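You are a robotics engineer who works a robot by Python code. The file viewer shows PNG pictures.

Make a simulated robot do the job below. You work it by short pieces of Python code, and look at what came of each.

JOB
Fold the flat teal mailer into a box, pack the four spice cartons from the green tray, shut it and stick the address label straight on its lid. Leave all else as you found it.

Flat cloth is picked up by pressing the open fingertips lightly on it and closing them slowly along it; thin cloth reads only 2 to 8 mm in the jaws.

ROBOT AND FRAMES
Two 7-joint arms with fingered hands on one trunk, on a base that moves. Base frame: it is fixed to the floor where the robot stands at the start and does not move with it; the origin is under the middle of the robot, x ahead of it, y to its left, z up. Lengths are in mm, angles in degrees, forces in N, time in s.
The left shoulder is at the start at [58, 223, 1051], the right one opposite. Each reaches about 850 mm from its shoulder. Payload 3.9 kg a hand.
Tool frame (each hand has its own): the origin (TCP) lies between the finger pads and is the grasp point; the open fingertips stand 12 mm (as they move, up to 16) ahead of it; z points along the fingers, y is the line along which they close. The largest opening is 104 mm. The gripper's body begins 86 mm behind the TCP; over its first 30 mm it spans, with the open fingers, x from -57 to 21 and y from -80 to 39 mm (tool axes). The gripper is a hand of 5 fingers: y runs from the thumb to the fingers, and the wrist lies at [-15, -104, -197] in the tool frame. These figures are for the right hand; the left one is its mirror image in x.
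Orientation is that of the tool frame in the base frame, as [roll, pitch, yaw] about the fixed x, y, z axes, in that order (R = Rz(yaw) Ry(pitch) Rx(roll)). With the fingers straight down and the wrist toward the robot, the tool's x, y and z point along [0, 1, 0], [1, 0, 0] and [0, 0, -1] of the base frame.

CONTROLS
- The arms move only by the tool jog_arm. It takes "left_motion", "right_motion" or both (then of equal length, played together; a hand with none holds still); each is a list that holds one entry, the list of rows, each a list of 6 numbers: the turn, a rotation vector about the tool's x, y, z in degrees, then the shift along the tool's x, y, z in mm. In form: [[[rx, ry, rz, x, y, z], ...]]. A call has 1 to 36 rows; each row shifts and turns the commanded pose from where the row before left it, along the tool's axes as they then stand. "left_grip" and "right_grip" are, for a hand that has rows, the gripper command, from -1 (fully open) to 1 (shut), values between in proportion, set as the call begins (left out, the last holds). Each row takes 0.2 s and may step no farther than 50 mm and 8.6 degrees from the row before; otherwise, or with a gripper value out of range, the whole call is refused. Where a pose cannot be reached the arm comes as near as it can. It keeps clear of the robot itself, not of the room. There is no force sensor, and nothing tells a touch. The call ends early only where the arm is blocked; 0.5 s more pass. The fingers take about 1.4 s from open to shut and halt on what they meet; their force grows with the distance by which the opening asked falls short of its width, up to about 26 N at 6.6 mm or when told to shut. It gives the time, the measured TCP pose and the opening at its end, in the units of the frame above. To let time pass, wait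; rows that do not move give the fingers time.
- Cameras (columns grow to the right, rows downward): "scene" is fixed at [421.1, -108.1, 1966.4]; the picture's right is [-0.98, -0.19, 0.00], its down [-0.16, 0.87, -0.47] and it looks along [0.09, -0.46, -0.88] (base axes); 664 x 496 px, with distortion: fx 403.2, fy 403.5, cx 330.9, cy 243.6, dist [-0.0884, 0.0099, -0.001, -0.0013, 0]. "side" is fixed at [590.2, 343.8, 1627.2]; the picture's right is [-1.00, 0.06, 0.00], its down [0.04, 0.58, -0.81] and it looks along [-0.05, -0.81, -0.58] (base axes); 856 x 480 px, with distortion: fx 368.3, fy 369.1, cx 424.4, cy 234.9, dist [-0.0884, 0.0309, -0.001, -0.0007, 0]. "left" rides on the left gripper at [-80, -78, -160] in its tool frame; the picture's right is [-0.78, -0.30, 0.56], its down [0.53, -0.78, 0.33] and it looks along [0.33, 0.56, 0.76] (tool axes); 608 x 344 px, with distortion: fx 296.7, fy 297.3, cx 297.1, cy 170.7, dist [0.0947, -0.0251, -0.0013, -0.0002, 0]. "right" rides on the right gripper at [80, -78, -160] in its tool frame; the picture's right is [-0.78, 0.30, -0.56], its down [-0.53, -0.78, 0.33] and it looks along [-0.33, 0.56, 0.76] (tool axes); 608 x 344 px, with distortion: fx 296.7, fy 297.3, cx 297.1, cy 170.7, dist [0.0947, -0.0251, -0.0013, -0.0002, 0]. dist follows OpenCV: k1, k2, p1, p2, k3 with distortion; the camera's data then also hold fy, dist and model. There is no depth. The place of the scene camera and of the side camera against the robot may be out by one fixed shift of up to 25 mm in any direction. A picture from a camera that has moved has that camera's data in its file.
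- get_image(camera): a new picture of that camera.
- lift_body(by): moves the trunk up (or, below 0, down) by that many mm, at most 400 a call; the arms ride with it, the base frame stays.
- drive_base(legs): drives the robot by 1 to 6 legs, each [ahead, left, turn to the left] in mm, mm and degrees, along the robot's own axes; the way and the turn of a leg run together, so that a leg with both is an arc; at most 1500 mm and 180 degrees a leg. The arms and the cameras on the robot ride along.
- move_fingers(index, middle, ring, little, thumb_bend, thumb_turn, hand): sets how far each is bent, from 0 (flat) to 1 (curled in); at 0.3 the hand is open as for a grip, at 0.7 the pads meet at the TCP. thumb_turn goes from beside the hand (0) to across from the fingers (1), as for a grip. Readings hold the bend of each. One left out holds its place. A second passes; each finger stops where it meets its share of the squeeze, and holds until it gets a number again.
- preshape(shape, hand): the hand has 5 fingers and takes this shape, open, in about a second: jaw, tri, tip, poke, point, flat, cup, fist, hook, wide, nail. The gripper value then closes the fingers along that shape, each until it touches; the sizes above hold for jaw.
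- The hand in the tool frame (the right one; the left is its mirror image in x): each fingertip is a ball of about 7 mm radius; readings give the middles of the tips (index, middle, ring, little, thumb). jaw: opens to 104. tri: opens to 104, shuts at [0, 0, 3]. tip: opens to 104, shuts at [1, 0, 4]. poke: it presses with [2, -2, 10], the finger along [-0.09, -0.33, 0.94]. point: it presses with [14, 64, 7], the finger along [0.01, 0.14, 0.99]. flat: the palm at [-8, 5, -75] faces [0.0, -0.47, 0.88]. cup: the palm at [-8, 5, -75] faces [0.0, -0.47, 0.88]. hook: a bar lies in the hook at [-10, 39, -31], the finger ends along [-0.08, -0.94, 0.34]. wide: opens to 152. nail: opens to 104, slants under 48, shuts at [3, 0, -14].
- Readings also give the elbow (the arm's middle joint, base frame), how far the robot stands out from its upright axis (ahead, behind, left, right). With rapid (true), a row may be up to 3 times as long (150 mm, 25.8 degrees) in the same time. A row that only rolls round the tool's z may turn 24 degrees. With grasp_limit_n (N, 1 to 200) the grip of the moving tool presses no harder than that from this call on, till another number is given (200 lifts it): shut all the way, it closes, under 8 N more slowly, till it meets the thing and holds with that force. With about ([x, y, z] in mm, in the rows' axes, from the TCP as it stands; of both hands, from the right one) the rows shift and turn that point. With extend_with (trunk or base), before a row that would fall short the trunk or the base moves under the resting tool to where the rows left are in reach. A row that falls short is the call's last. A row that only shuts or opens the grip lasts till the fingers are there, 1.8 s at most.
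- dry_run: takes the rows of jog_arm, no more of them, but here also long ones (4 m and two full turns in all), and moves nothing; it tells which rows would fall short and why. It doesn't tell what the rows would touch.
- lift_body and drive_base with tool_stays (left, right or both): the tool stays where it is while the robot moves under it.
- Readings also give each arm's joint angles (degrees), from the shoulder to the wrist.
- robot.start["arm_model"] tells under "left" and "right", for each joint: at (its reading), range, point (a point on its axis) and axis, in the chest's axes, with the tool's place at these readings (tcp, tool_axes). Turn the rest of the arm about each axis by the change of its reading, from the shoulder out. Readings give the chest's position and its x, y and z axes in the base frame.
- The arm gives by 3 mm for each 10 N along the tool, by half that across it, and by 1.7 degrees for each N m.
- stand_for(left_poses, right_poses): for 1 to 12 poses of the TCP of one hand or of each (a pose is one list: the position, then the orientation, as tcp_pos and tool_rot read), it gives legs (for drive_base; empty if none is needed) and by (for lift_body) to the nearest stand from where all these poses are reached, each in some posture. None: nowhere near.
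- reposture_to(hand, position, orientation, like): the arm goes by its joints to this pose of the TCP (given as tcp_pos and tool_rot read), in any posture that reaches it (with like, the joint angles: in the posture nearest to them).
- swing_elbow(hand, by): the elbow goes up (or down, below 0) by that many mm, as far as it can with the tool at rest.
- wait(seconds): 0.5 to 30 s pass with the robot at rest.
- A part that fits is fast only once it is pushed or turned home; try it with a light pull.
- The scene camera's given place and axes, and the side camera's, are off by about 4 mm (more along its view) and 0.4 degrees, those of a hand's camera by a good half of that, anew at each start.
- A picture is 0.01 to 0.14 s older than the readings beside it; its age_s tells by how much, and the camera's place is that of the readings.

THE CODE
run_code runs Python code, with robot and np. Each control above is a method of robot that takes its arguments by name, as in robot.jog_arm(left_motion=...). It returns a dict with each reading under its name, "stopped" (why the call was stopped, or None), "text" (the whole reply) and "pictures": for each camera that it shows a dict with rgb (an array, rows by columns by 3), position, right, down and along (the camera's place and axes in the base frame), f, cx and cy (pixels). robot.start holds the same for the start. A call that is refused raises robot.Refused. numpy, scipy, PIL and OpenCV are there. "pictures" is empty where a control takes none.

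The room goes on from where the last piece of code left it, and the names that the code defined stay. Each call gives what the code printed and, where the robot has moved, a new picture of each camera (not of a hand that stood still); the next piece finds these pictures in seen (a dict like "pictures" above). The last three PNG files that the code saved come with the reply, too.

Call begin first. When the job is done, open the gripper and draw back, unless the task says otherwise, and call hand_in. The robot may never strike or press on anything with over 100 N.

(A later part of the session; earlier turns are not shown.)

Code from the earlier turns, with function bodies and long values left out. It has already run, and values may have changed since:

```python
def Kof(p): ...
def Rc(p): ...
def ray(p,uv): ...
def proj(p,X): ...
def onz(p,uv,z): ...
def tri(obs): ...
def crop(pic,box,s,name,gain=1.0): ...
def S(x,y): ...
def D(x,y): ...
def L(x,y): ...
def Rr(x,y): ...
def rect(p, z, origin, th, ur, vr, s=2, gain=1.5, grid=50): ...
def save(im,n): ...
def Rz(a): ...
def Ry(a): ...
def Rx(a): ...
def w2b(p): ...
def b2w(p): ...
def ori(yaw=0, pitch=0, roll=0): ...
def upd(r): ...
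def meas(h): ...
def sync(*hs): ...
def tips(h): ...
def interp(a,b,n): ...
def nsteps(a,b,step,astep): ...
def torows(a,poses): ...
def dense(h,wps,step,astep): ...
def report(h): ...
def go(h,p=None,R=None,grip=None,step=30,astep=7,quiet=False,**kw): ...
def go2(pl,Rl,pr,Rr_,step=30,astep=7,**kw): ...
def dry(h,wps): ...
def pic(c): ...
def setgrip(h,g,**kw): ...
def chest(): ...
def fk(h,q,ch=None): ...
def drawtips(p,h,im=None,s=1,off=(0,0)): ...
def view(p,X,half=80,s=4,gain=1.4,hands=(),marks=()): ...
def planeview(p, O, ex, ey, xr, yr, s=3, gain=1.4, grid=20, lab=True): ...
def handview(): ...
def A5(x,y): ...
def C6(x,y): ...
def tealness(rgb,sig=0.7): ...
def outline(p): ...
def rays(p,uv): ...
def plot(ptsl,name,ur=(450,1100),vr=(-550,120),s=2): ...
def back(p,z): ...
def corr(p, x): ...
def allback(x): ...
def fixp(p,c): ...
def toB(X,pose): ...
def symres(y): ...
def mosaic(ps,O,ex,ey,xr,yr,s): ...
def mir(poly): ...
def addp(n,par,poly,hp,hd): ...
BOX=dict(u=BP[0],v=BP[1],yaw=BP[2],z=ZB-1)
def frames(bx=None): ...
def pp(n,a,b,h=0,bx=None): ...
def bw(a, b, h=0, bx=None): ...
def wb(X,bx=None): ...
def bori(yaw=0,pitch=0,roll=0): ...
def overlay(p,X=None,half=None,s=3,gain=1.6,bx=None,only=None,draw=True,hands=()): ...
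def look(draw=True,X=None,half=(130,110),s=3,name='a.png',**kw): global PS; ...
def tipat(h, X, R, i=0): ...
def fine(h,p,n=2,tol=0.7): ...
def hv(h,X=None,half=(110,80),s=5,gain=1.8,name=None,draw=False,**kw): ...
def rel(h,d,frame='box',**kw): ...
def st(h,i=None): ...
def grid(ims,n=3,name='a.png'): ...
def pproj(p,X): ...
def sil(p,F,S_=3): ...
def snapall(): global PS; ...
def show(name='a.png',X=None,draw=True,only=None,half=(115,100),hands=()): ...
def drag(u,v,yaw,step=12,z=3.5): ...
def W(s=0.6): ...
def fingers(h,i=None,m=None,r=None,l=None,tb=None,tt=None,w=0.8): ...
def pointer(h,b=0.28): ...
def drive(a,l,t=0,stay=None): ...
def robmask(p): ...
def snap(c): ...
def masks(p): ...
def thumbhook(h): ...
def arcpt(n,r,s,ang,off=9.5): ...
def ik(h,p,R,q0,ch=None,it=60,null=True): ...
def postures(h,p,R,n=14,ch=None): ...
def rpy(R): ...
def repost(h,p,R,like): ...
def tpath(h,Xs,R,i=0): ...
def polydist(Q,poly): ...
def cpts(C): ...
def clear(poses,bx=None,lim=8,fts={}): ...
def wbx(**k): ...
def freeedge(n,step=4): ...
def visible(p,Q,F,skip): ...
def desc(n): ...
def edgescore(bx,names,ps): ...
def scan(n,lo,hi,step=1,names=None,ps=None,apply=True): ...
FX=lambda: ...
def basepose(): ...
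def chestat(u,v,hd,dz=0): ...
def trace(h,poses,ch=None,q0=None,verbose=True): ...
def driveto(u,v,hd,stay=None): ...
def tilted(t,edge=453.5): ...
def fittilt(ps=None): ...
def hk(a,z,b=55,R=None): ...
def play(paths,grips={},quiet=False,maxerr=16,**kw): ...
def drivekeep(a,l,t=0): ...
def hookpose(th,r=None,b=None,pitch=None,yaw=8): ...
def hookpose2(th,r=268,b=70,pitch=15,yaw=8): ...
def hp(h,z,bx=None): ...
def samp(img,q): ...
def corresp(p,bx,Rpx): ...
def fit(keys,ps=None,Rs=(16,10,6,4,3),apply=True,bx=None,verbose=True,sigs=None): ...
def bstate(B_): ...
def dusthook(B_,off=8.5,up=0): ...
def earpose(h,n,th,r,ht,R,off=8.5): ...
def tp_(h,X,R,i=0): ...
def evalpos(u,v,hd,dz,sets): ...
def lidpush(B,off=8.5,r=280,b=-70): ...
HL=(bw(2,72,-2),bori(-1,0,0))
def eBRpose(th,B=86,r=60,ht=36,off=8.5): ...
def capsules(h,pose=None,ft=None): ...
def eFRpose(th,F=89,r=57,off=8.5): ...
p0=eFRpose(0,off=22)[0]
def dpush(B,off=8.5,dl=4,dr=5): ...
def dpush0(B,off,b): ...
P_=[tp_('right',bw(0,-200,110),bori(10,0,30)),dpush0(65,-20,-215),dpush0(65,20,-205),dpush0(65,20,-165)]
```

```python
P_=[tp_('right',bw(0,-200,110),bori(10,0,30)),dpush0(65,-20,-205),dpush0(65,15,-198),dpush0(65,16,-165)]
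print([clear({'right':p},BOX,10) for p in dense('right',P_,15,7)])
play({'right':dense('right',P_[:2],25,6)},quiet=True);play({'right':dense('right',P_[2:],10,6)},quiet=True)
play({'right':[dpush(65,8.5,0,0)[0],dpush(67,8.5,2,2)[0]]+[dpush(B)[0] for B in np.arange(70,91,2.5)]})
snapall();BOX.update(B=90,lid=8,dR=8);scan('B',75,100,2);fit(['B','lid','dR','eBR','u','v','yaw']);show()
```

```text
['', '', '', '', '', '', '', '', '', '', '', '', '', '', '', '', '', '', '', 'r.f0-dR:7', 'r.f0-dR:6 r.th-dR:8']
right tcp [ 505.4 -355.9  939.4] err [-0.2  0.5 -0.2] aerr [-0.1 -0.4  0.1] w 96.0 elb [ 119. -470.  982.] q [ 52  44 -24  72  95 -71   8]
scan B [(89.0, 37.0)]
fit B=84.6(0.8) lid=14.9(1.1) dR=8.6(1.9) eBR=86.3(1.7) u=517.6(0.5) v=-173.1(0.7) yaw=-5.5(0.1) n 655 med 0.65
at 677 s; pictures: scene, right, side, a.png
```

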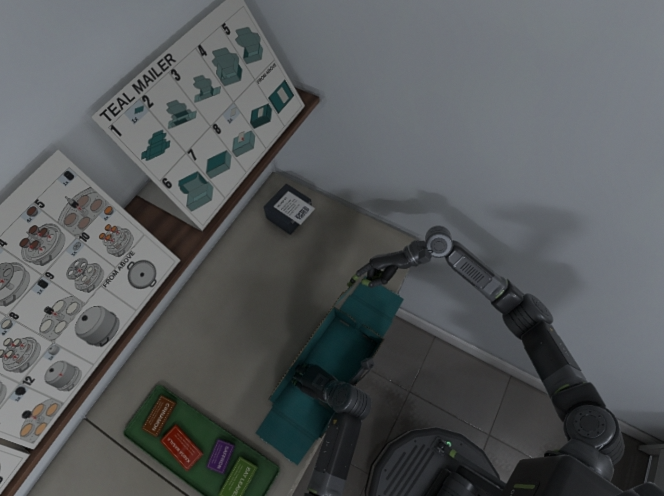

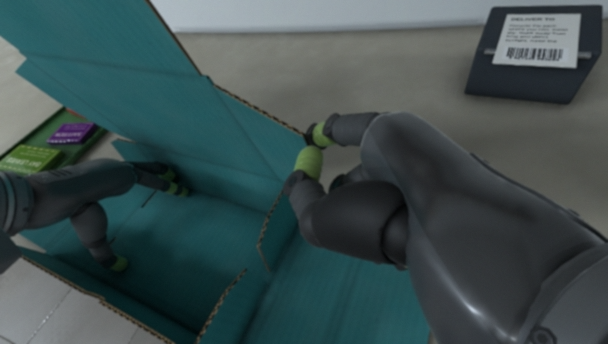

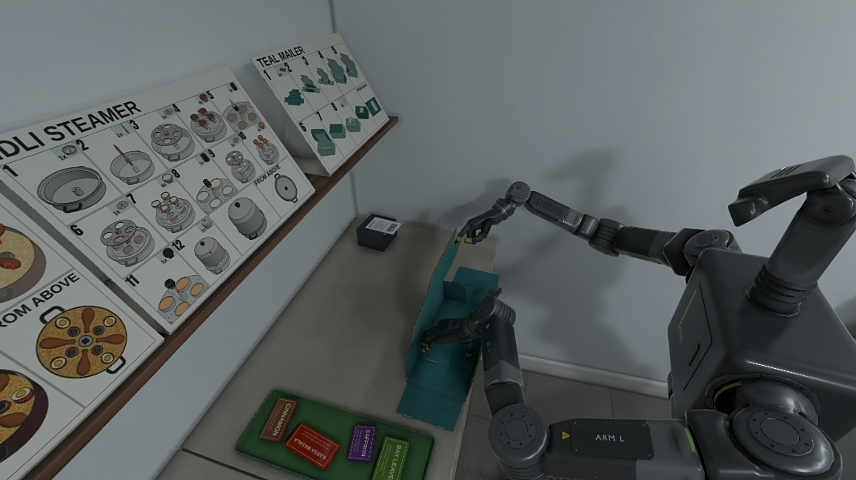

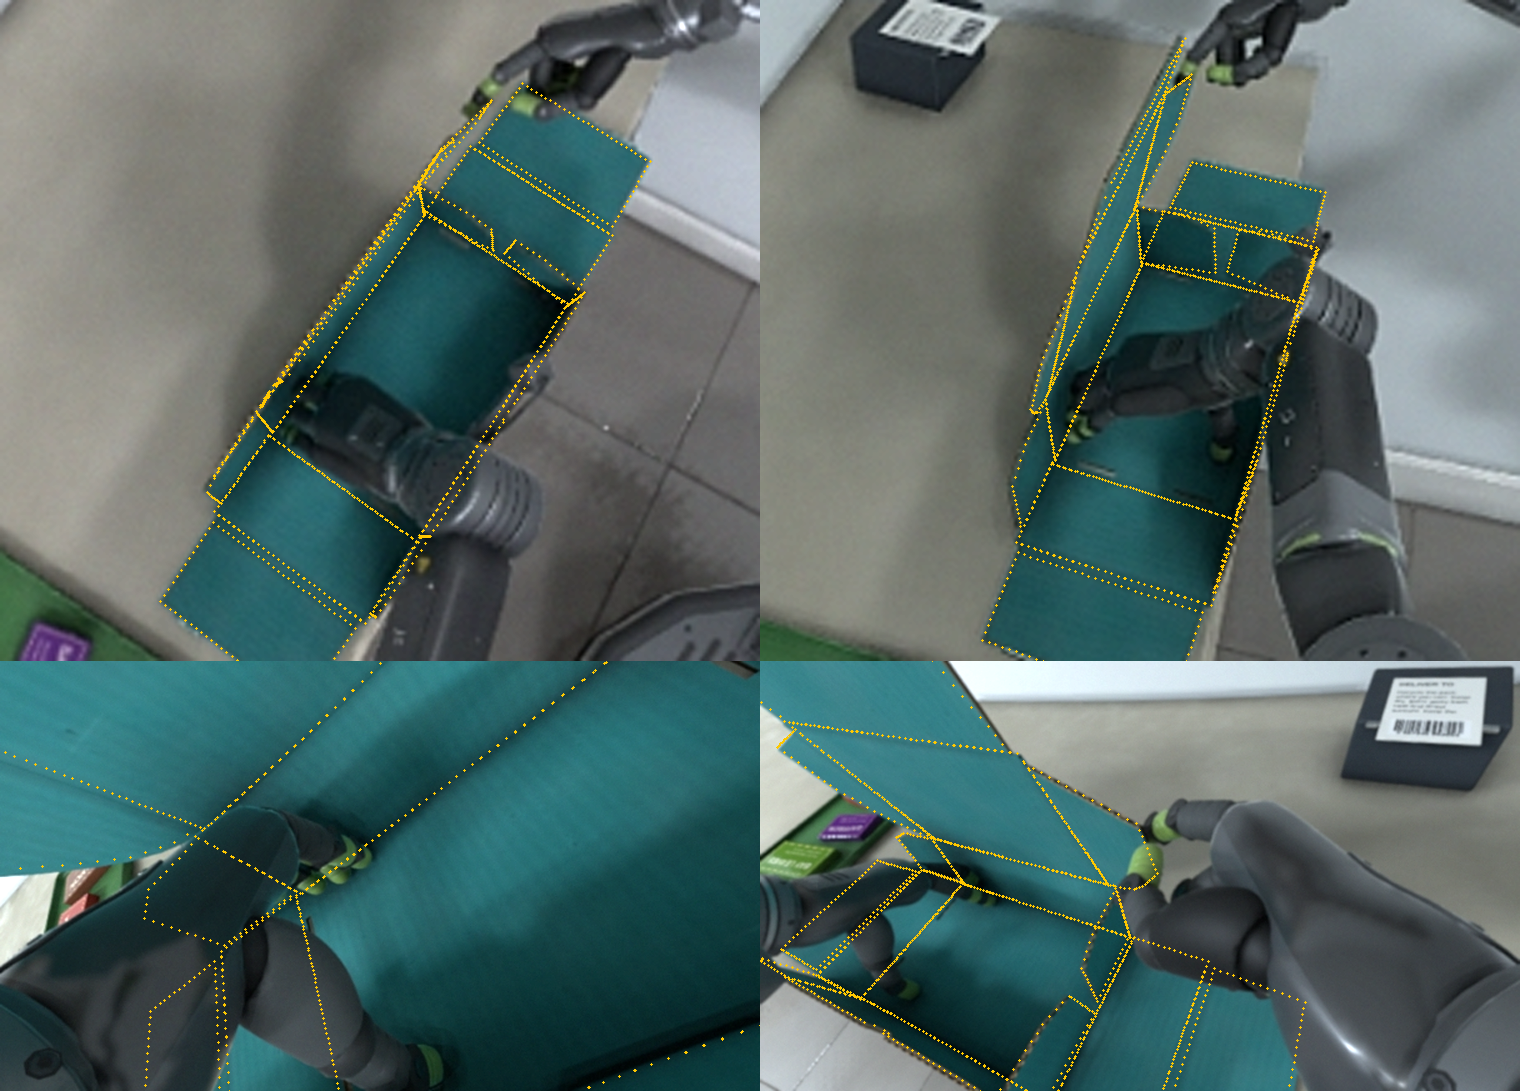

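```python
rel('right',[20,0,0],step=4)
snapall();BOX.update(B=82,lid=8,dR=4);fit(['B','lid','dR']);print(clear({'right':None},BOX,10))
rel('right',[8,-3,0],step=4)
snapall();fit(['B','lid','dR']);print(clear({'right':None},BOX,10));show()
```

```text
fit B=84.0(0.9) lid=8.5(1.3) dR=1.3(2.1) n 619 med 0.68
r.f0-dR:-4
fit B=79.9(0.8) lid=10.4(1.2) dR=3.6(1.6) n 618 med 0.64
r.f0-dR:-1
at 685 s; pictures: scene, right, side, a.png
```

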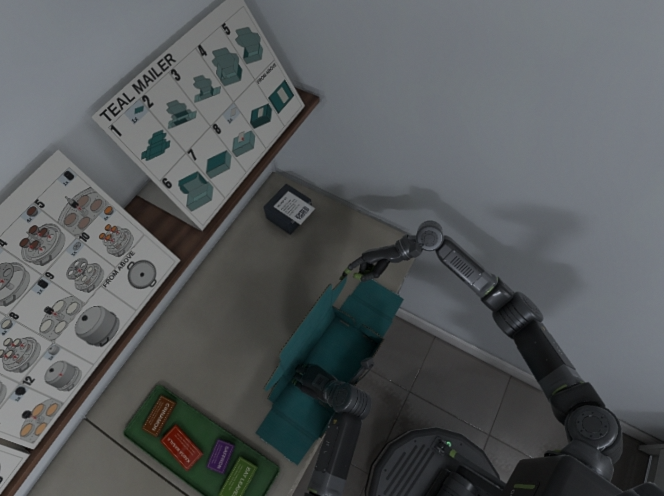

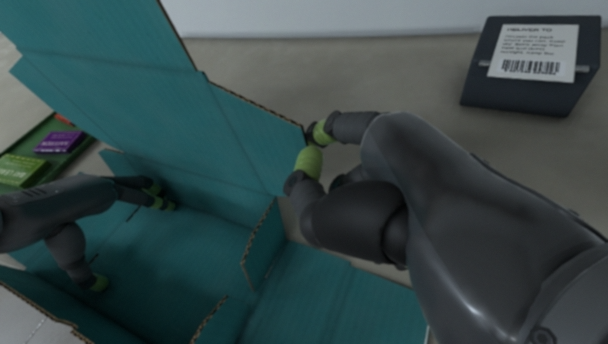

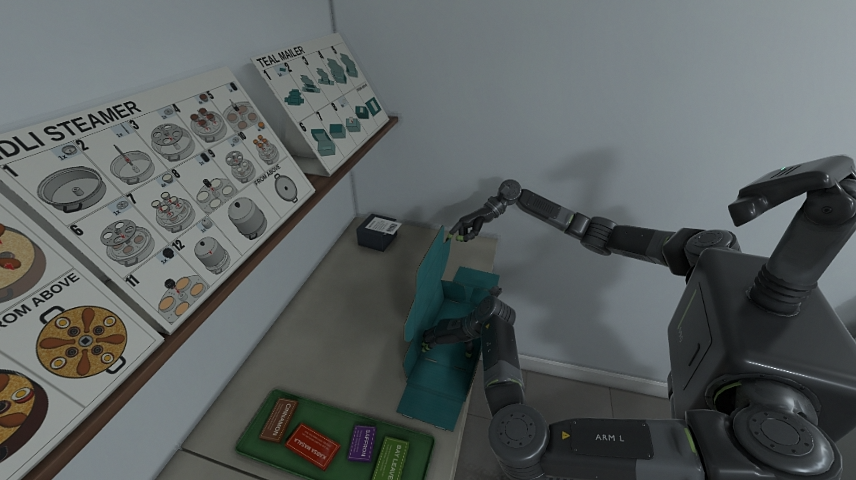

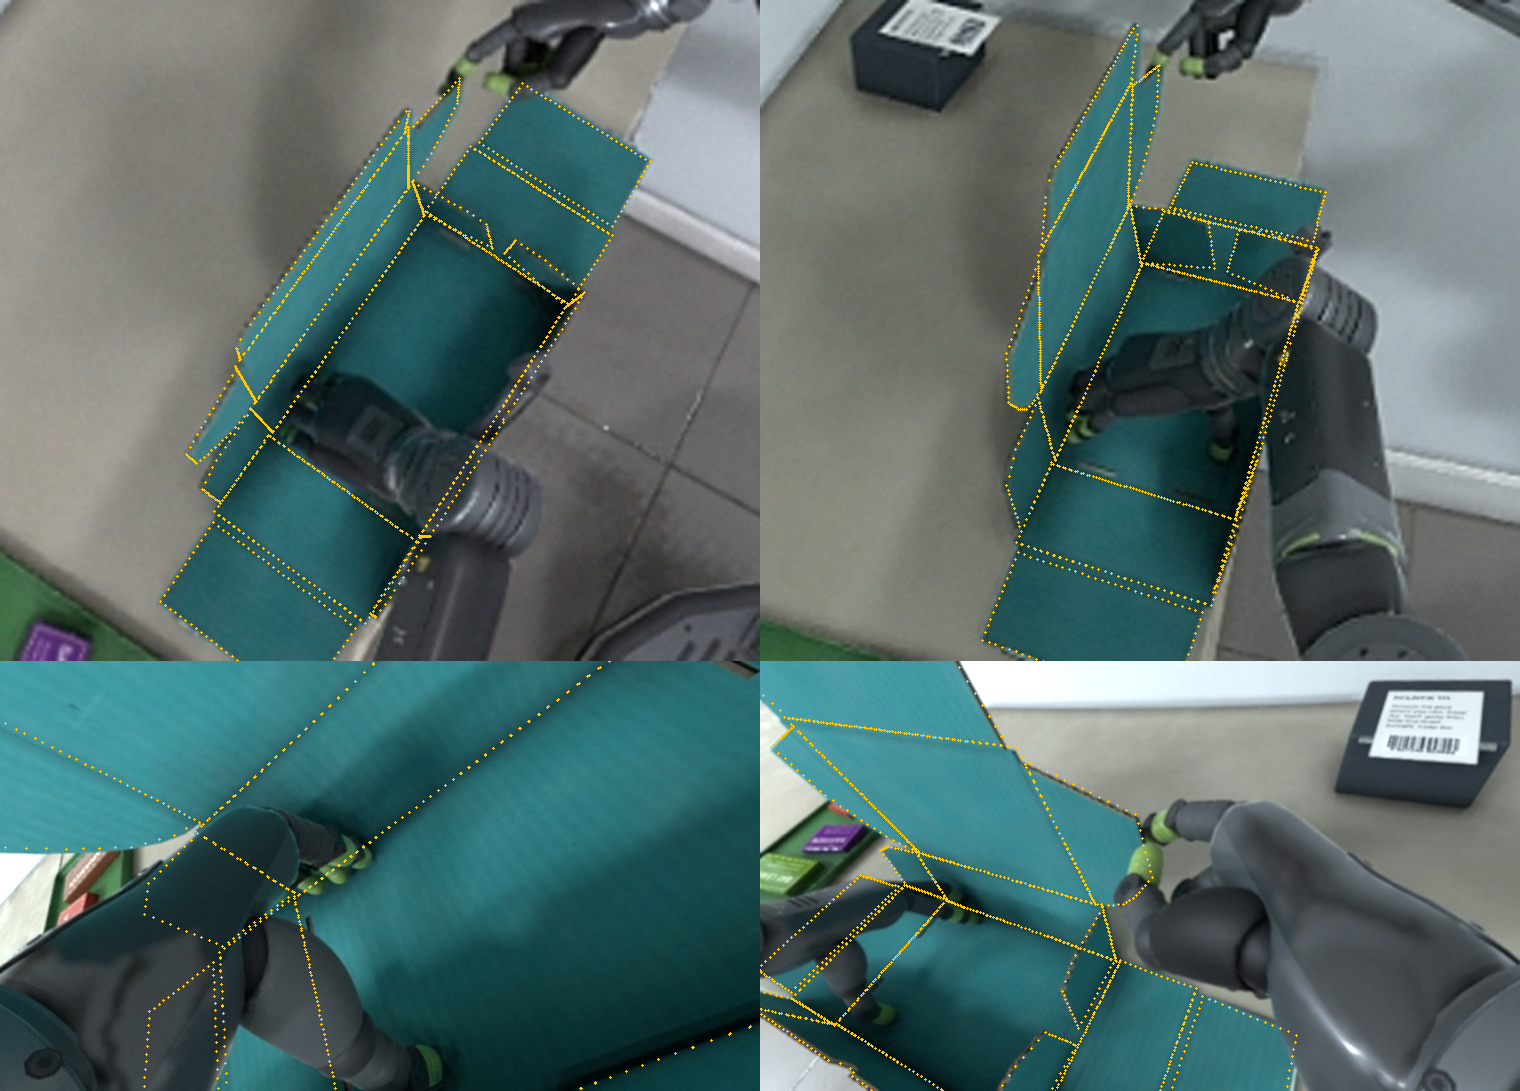

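```python
play({'right':[dpush(B,8.5,3,2)[0] for B in np.arange(80,63,-2.)]},quiet=True)
W(0.5)
snapall();BOX.update(B=70,lid=6,dR=2);scan('B',55,90,2);fit(['B','lid','dR']);print(clear({'right':None},BOX,10));show()
```

```text
scan B [(71.0, 47.7)]
fit B=69.2(0.8) lid=8.8(1.2) dR=3.3(1.7) n 671 med 0.72
r.th-dR:2
at 690 s; pictures: scene, right, side, a.png
```

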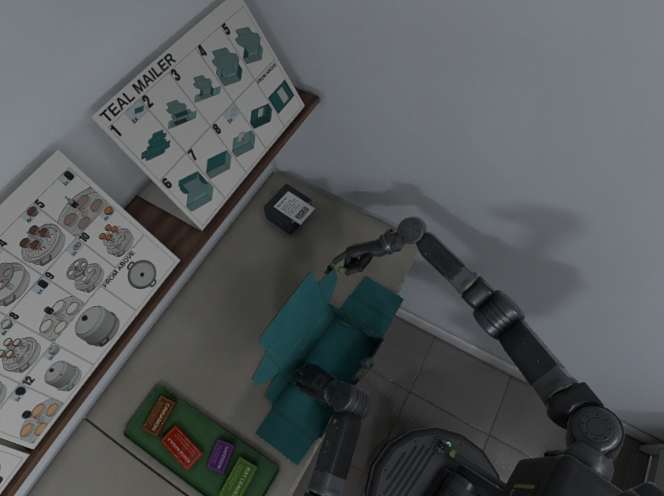

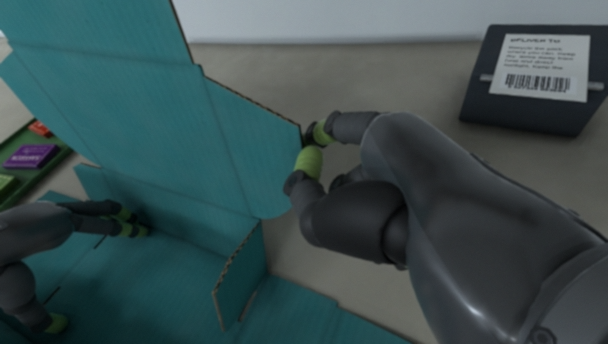

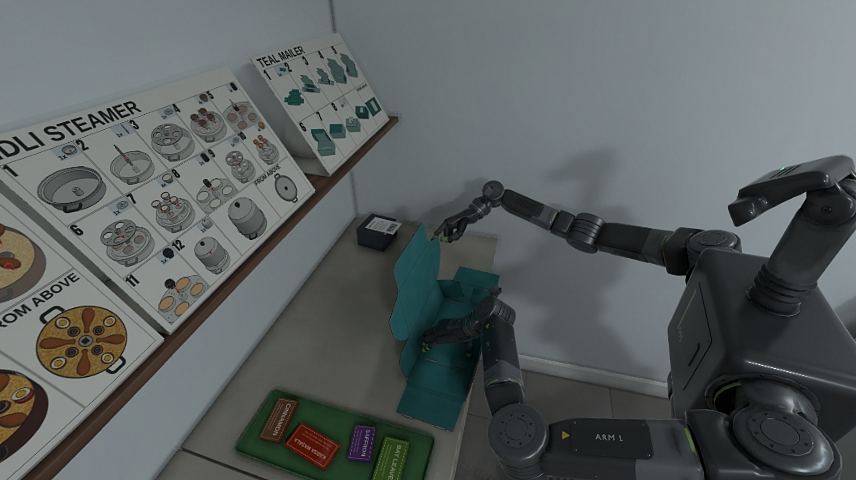

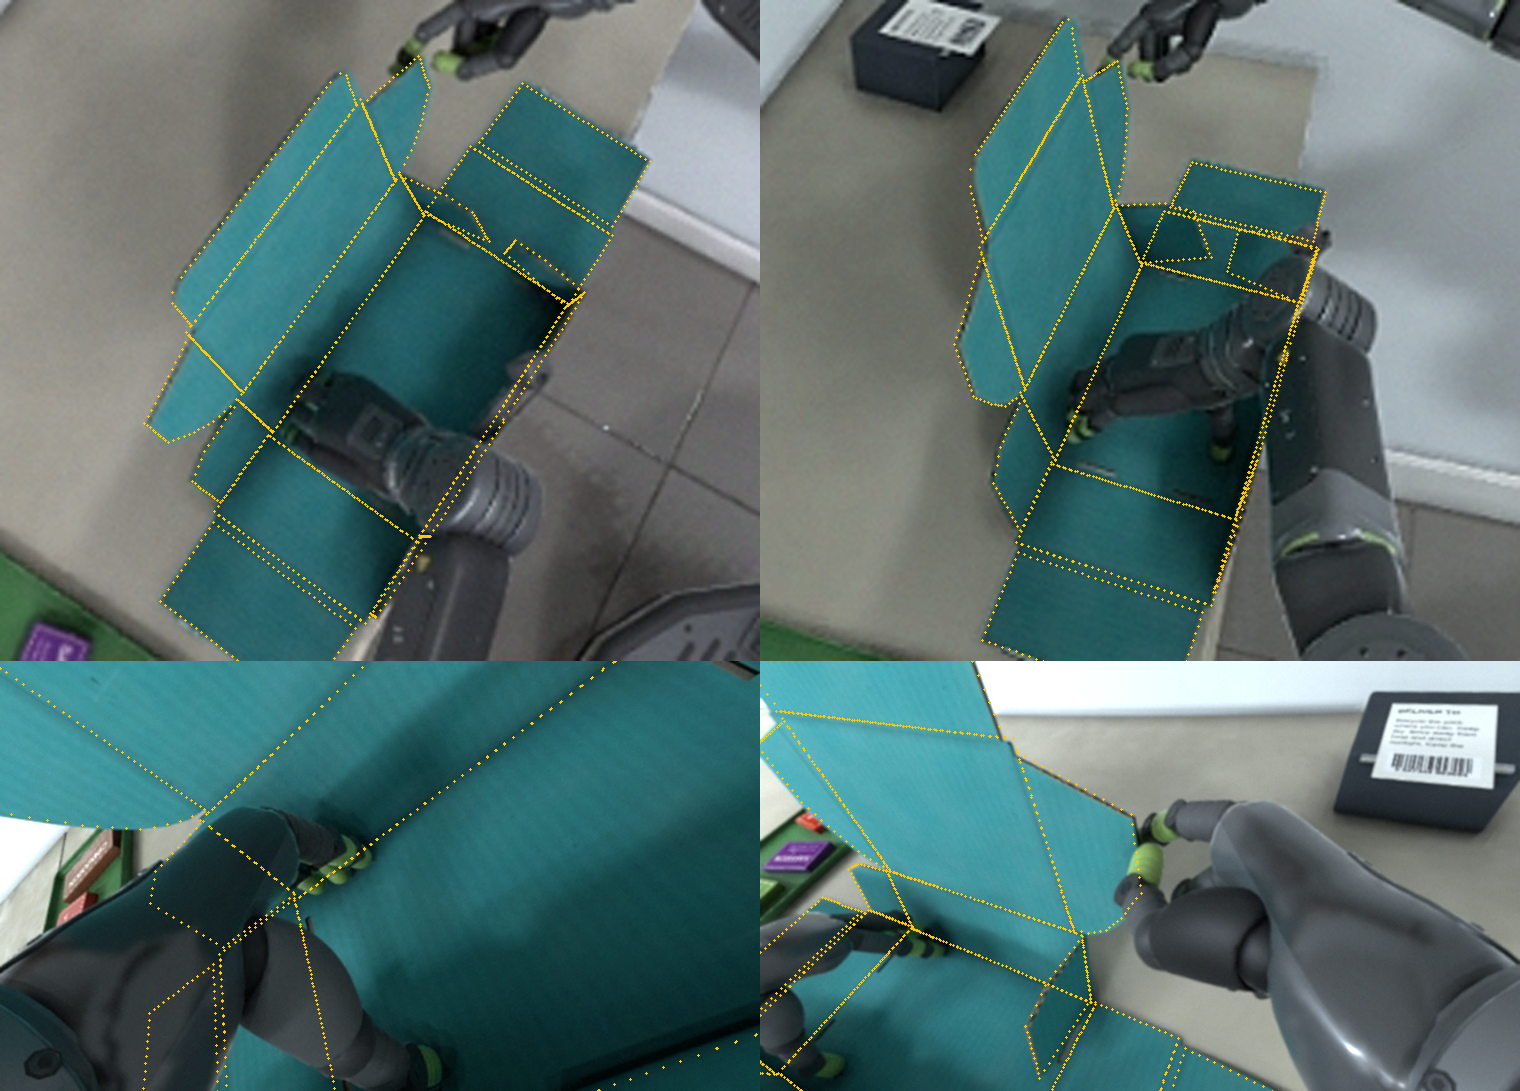

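```python
go('left',bw(2,72,16),HL[1],step=5,quiet=True)
HL=(bw(-3,70,-2),bori(-1,0,0))
go('left',bw(-3,70,16),HL[1],quiet=True);go('left',*HL,step=4)
play({'right':[dpush(B,8.5,np.interp(B,[66,80],[3,9]),4)[0] for B in np.arange(66,91,2.)]})
snapall();BOX.update(B=90,lid=13,dR=7);fit(['B','lid','dR','u','v','yaw']);show()
```

```text
left tcp [ 521.  -105.6  792.5] err [-0.4 -2.4  9.1] aerr [-0.3 -1.4  0.3] w 97.4 elb [ 350.  221. 1010.] q [ 72  13 -85  84  30 -78  80]
right tcp [ 495.2 -354.7  938.7] err [-1.   0.2 -0.1] aerr [-0.1 -0.5 -0.2] w 96.0 elb [ 107. -475.  979.] q [ 50  45 -24  74  96 -70   9]
fit B=90.7(0.5) lid=14.1(0.8) dR=4.8(1.4) u=518.1(0.4) v=-173.2(0.8) yaw=-5.4(0.1) n 777 med 0.71
at 700 s; pictures: scene, right, left, side, a.png
```

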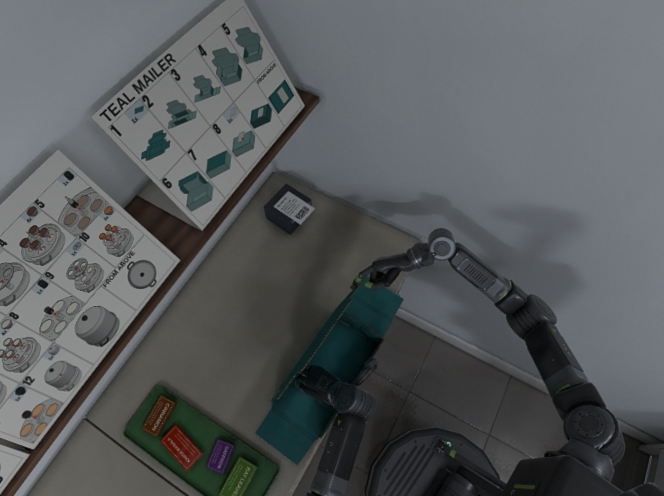

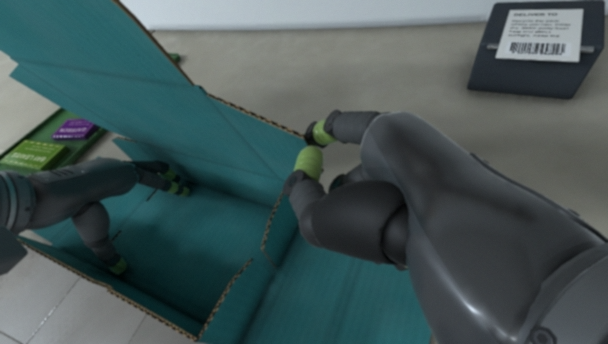

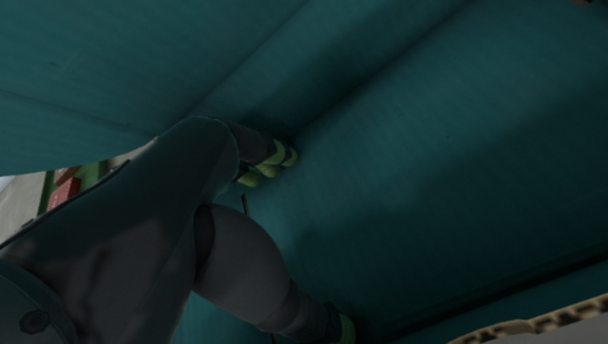

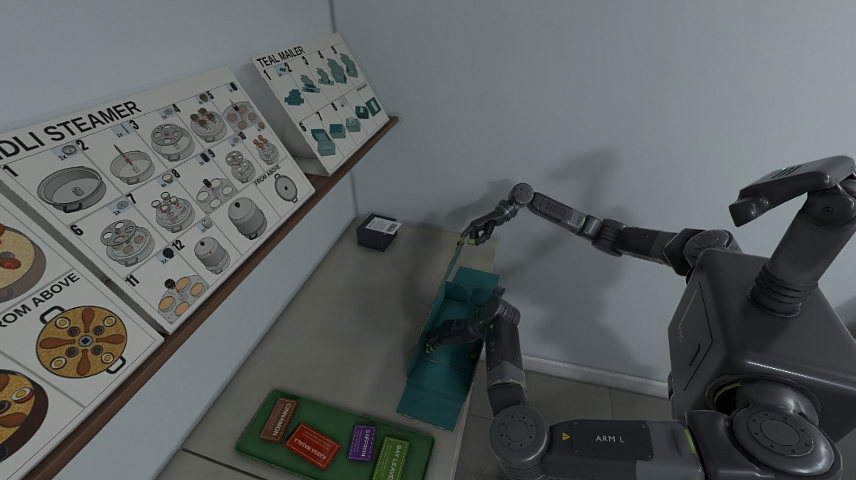

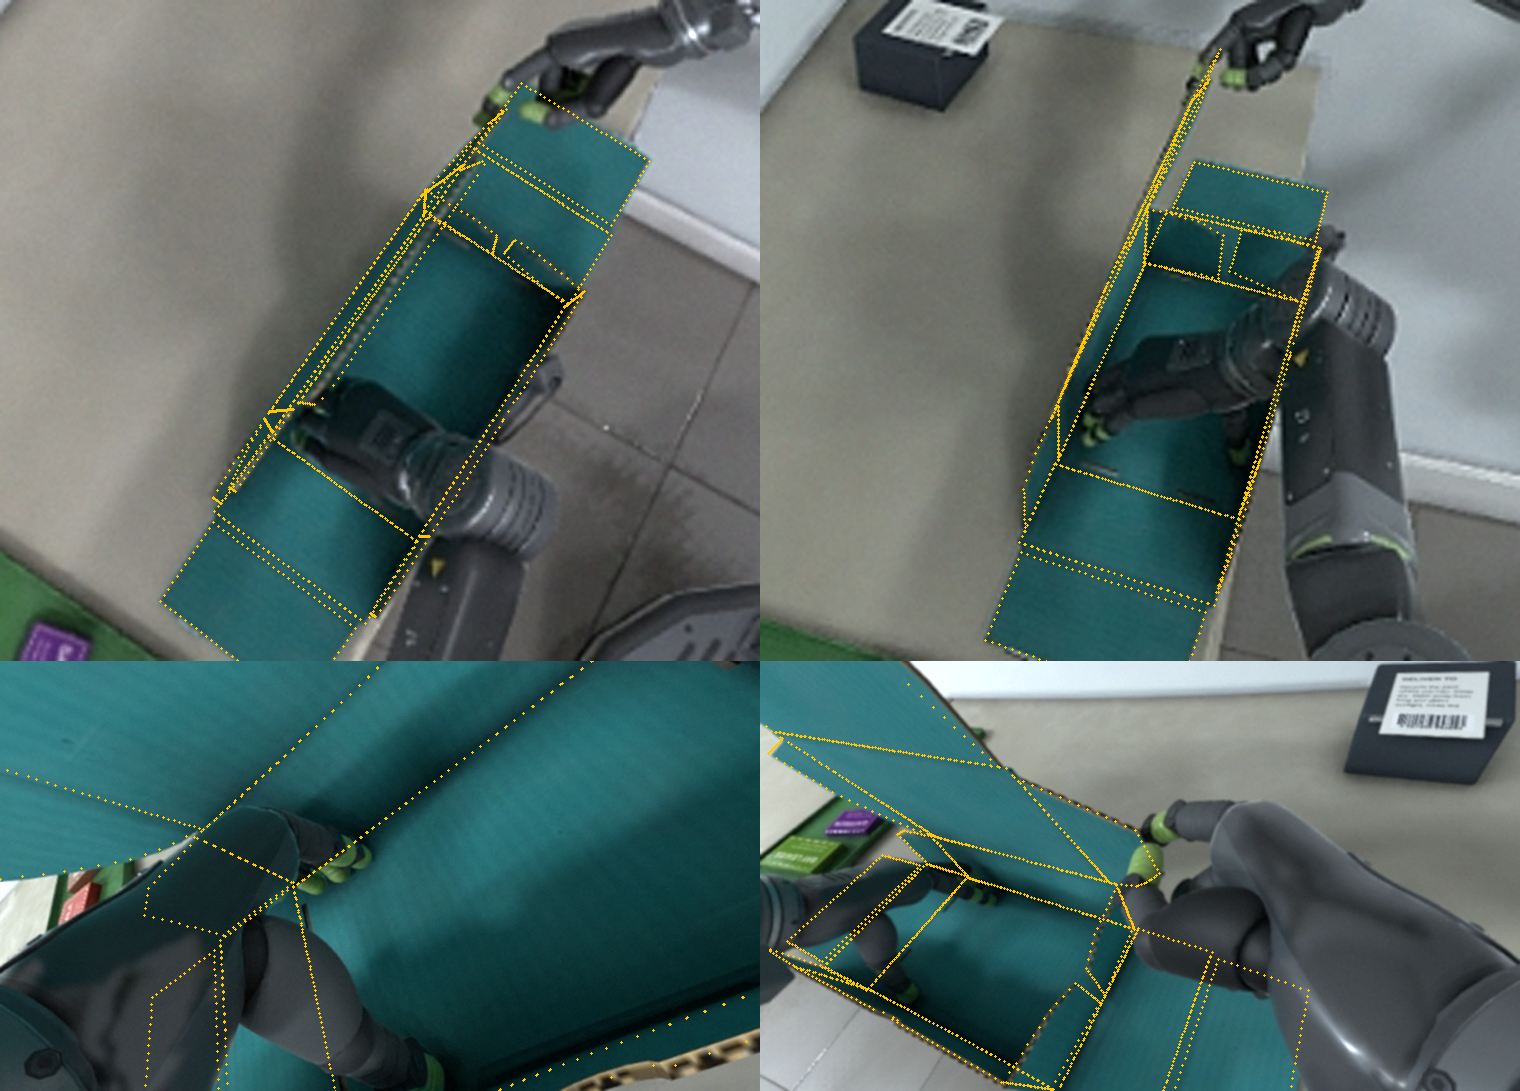

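```python
play({'right':[dpush(B,8.5,9,4)[0] for B in (91.5,93)]},quiet=True)
snapall();fit(['B','lid','dR'])
W(30);W(30)
snapall();fit(['B','lid','dR'])
play({'right':[dpush(B,8.5,np.interp(B,[80,90],[3,9]),3)[0] for B in np.arange(91,75,-1.5)]},quiet=True)
W(0.5)
snapall();BOX.update(B=80,lid=8,dR=3);scan('B',65,95,2);fit(['B','lid','dR']);print(clear({'right':None},BOX,12));show()
```

```text
fit B=91.3(0.5) lid=13.6(0.8) dR=9.8(1.8) n 779 med 0.88
fit B=91.2(0.5) lid=14.1(0.8) dR=9.2(1.8) n 783 med 0.94
scan B [(77.0, 52.8), (95.0, 16.8)]
fit B=75.0(0.8) lid=10.4(1.1) dR=5.2(1.5) n 654 med 0.69
r.f0-dR:-1
at 771 s; pictures: scene, right, left, side, a.png
```

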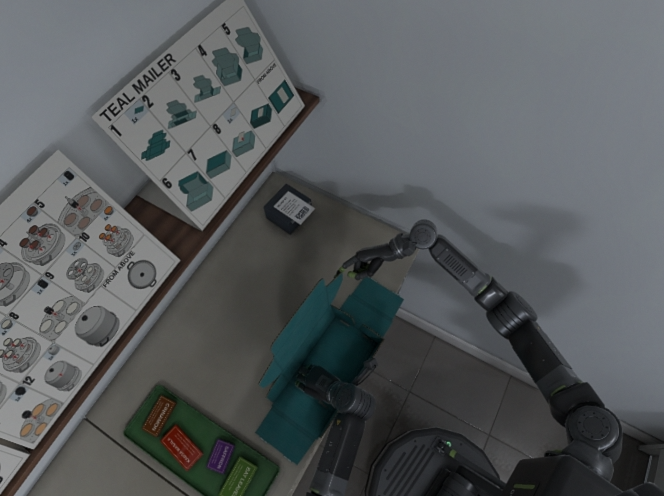

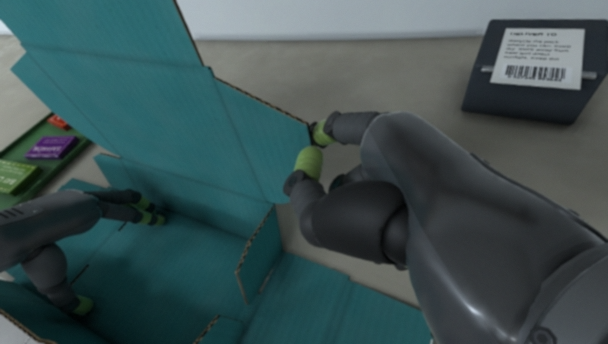

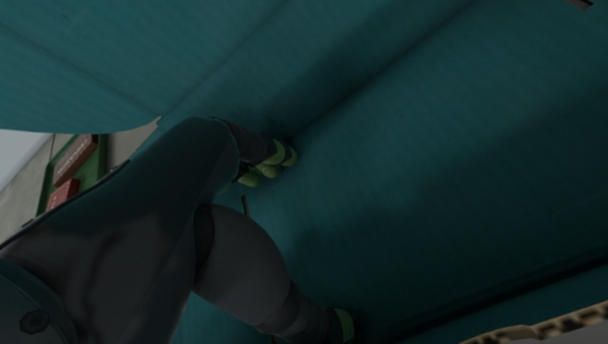

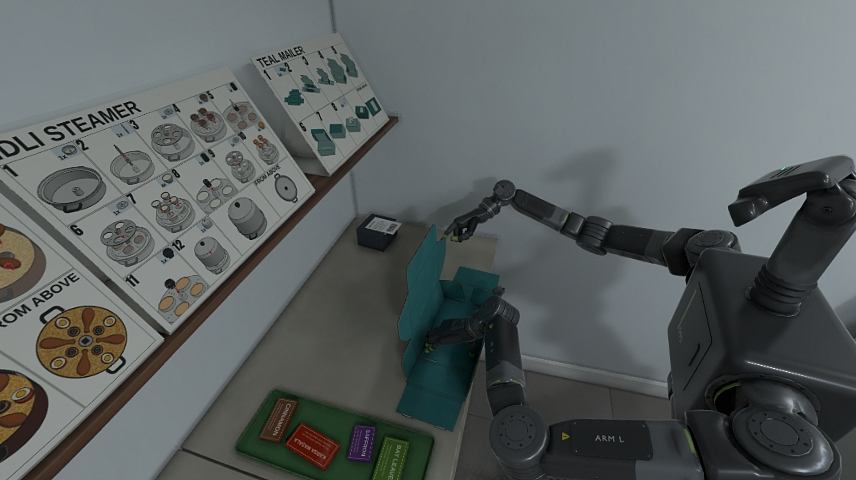

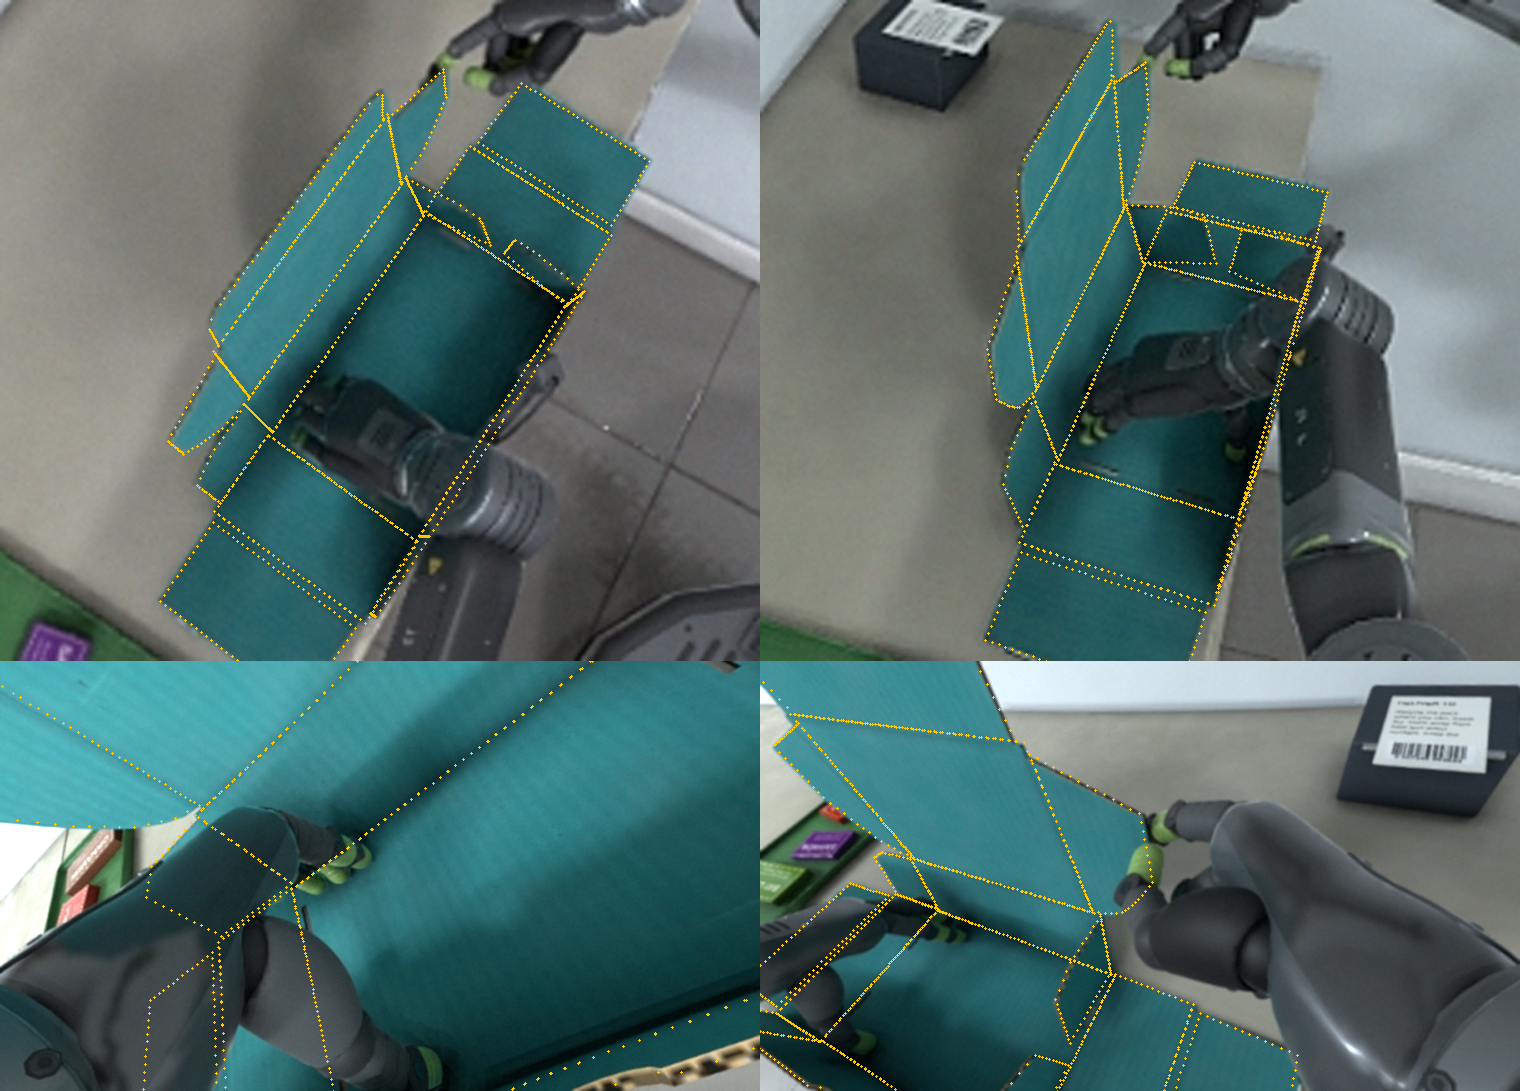

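```python
play({'right':[dpush(B,8.5,3,2)[0] for B in (74,72,70,68.5)]},quiet=True)
rel('right',[0,-30,0],step=8)
snapall();BOX.update(B=70,lid=8,dR=3);fit(['B','lid','dR','eBR'])
def eBRopen(th,B=None,r=58,off=8.5):
    bx=wbx(eBR=th) if B is None else wbx(eBR=th,B=B)
    roll=np.interp(th,[0,45,86],[0,-4,-10]);pit=np.interp(th,[0,45,86],[10,-5,-20]);ht=np.interp(th,[0,30,60,86],[16,20,40,48])
    R=bori(0,pit,roll)
    return tp_('right',pp('eBR',76+ht,-(117+r),off,bx),R),bx
for th in (86,75,60,45,30,15,0,-12):
    p,b=eBRopen(th);print(th,wb(p[0]).round(0),clear({'right':p},b,14),clear({'right':p,'left':None},b,-99))
trace('right',[eBRopen(t)[0] for t in (86,60,30,-12)])
```

```text
fit B=69.4(0.9) lid=9.0(1.4) dR=4.5(1.6) eBR=86.7(1.2) n 705 med 0.85
86 [ -21. -123.   87.] r.f0-eBR:-1 HANDS cam-cam:48
75 [ -23. -136.   79.] r.f0-eBR:0 HANDS cam-cam:37
60 [ -22. -152.   67.] r.f0-eBR:0 HANDS cam-cam:31
45 [ -19. -166.   49.] r.th-eFR:10 r.f0-eBR:-1 HANDS cam-cam:29
30 [ -13. -177.   30.] r.f0-eBR:-1 HANDS cam-cam:34
15 [  -1. -185.   18.] r.f0-eBR:-1 HANDS cam-cam:44
0 [  13. -189.    5.] r.f0-eBR:0 r.f0-oR:8 r.f0-table:13 HANDS cam-cam:53
-12 [  24. -190.    1.] r.f0-eBR:0 r.f0-oR:6 r.f0-table:9 HANDS cam-cam:54
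right [ 86.  36. -85.  85.  65. -84.  43.] e 0 0 m 31 elb [ 208. -440. 1097.]
right [ 80.  45. -81.  93.  57. -74.  45.] e 0 0 m 41 elb [ 164. -476. 1075.]
right [ 66.  51. -72.  96.  45. -61.  45.] e 0 0 m 48 elb [ 120. -492. 1035.]
right [ 56.  49. -65.  90.  34. -47.  46.] e 0 0 m 54 elb [ 109. -483.  999.]
at 776 s; pictures: scene, right, side
```

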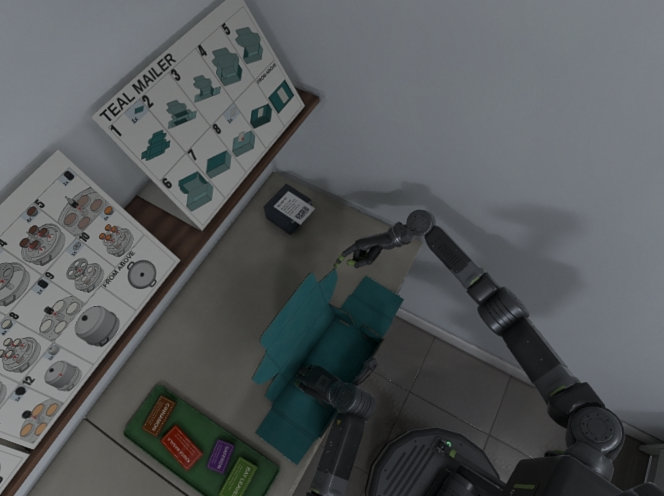

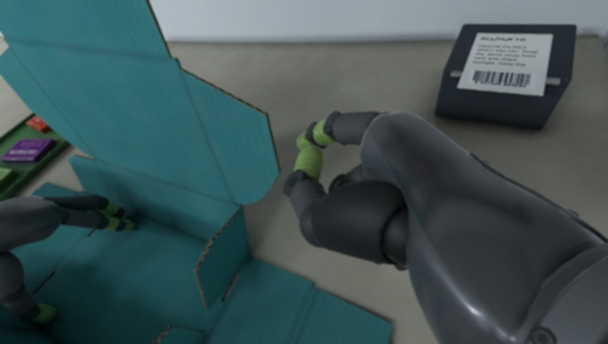

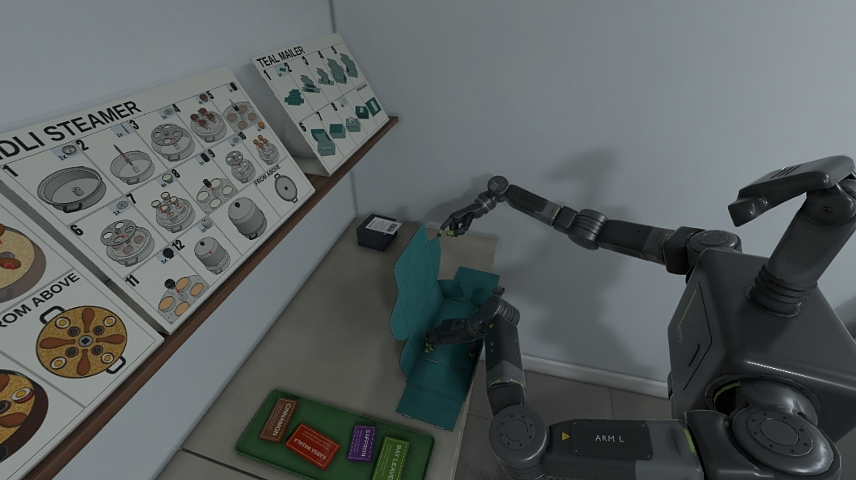

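```python
p0=eBRopen(86,off=17)[0]
P_=[tp_('right',bw(50,-205,165),bori(5,-5,25)),(p0[0]+[0,0,55],p0[1]),p0]
print([clear({'right':p},BOX,12)+clear({'right':p,'left':None},BOX,-99)[5:] for p in dense('right',P_,25,7)])
play({'right':dense('right',P_,20,6)},quiet=True)
play({'right':[eBRopen(t)[0] for t in np.arange(86,19,-5.)]})
snapall();BOX.update(eBR=21);scan('B',45,85,2);fit(['B','lid','eBR']);show()
```

```text
['r.f0-dR:11 cam-th:223', ' cam-th:212', ' cam-th:202', ' cam-th:194', ' cam-th:173', ' cam-th:152', ' cam-th:129', ' cam-th:106', ' cam-th:85', ' cam-th:64', ' cam-th:62', 'r.f0-eBR:7 wrist-cam:59', 'r.f0-eBR:6 cam-cam:48']
right tcp [ 492.5 -354.7  808.1] err [-2.1 -0.4 -0. ] aerr [-0.2  0.   0.1] w 95.9 elb [ 102. -480.  984.] q [ 53  48 -55  97  38 -63  39]
scan B [(67.0, 33.8)]
fit B=67.3(1.0) lid=8.9(1.4) eBR=21.1(3.5) n 518 med 0.72
at 785 s; pictures: scene, right, side, a.png
```

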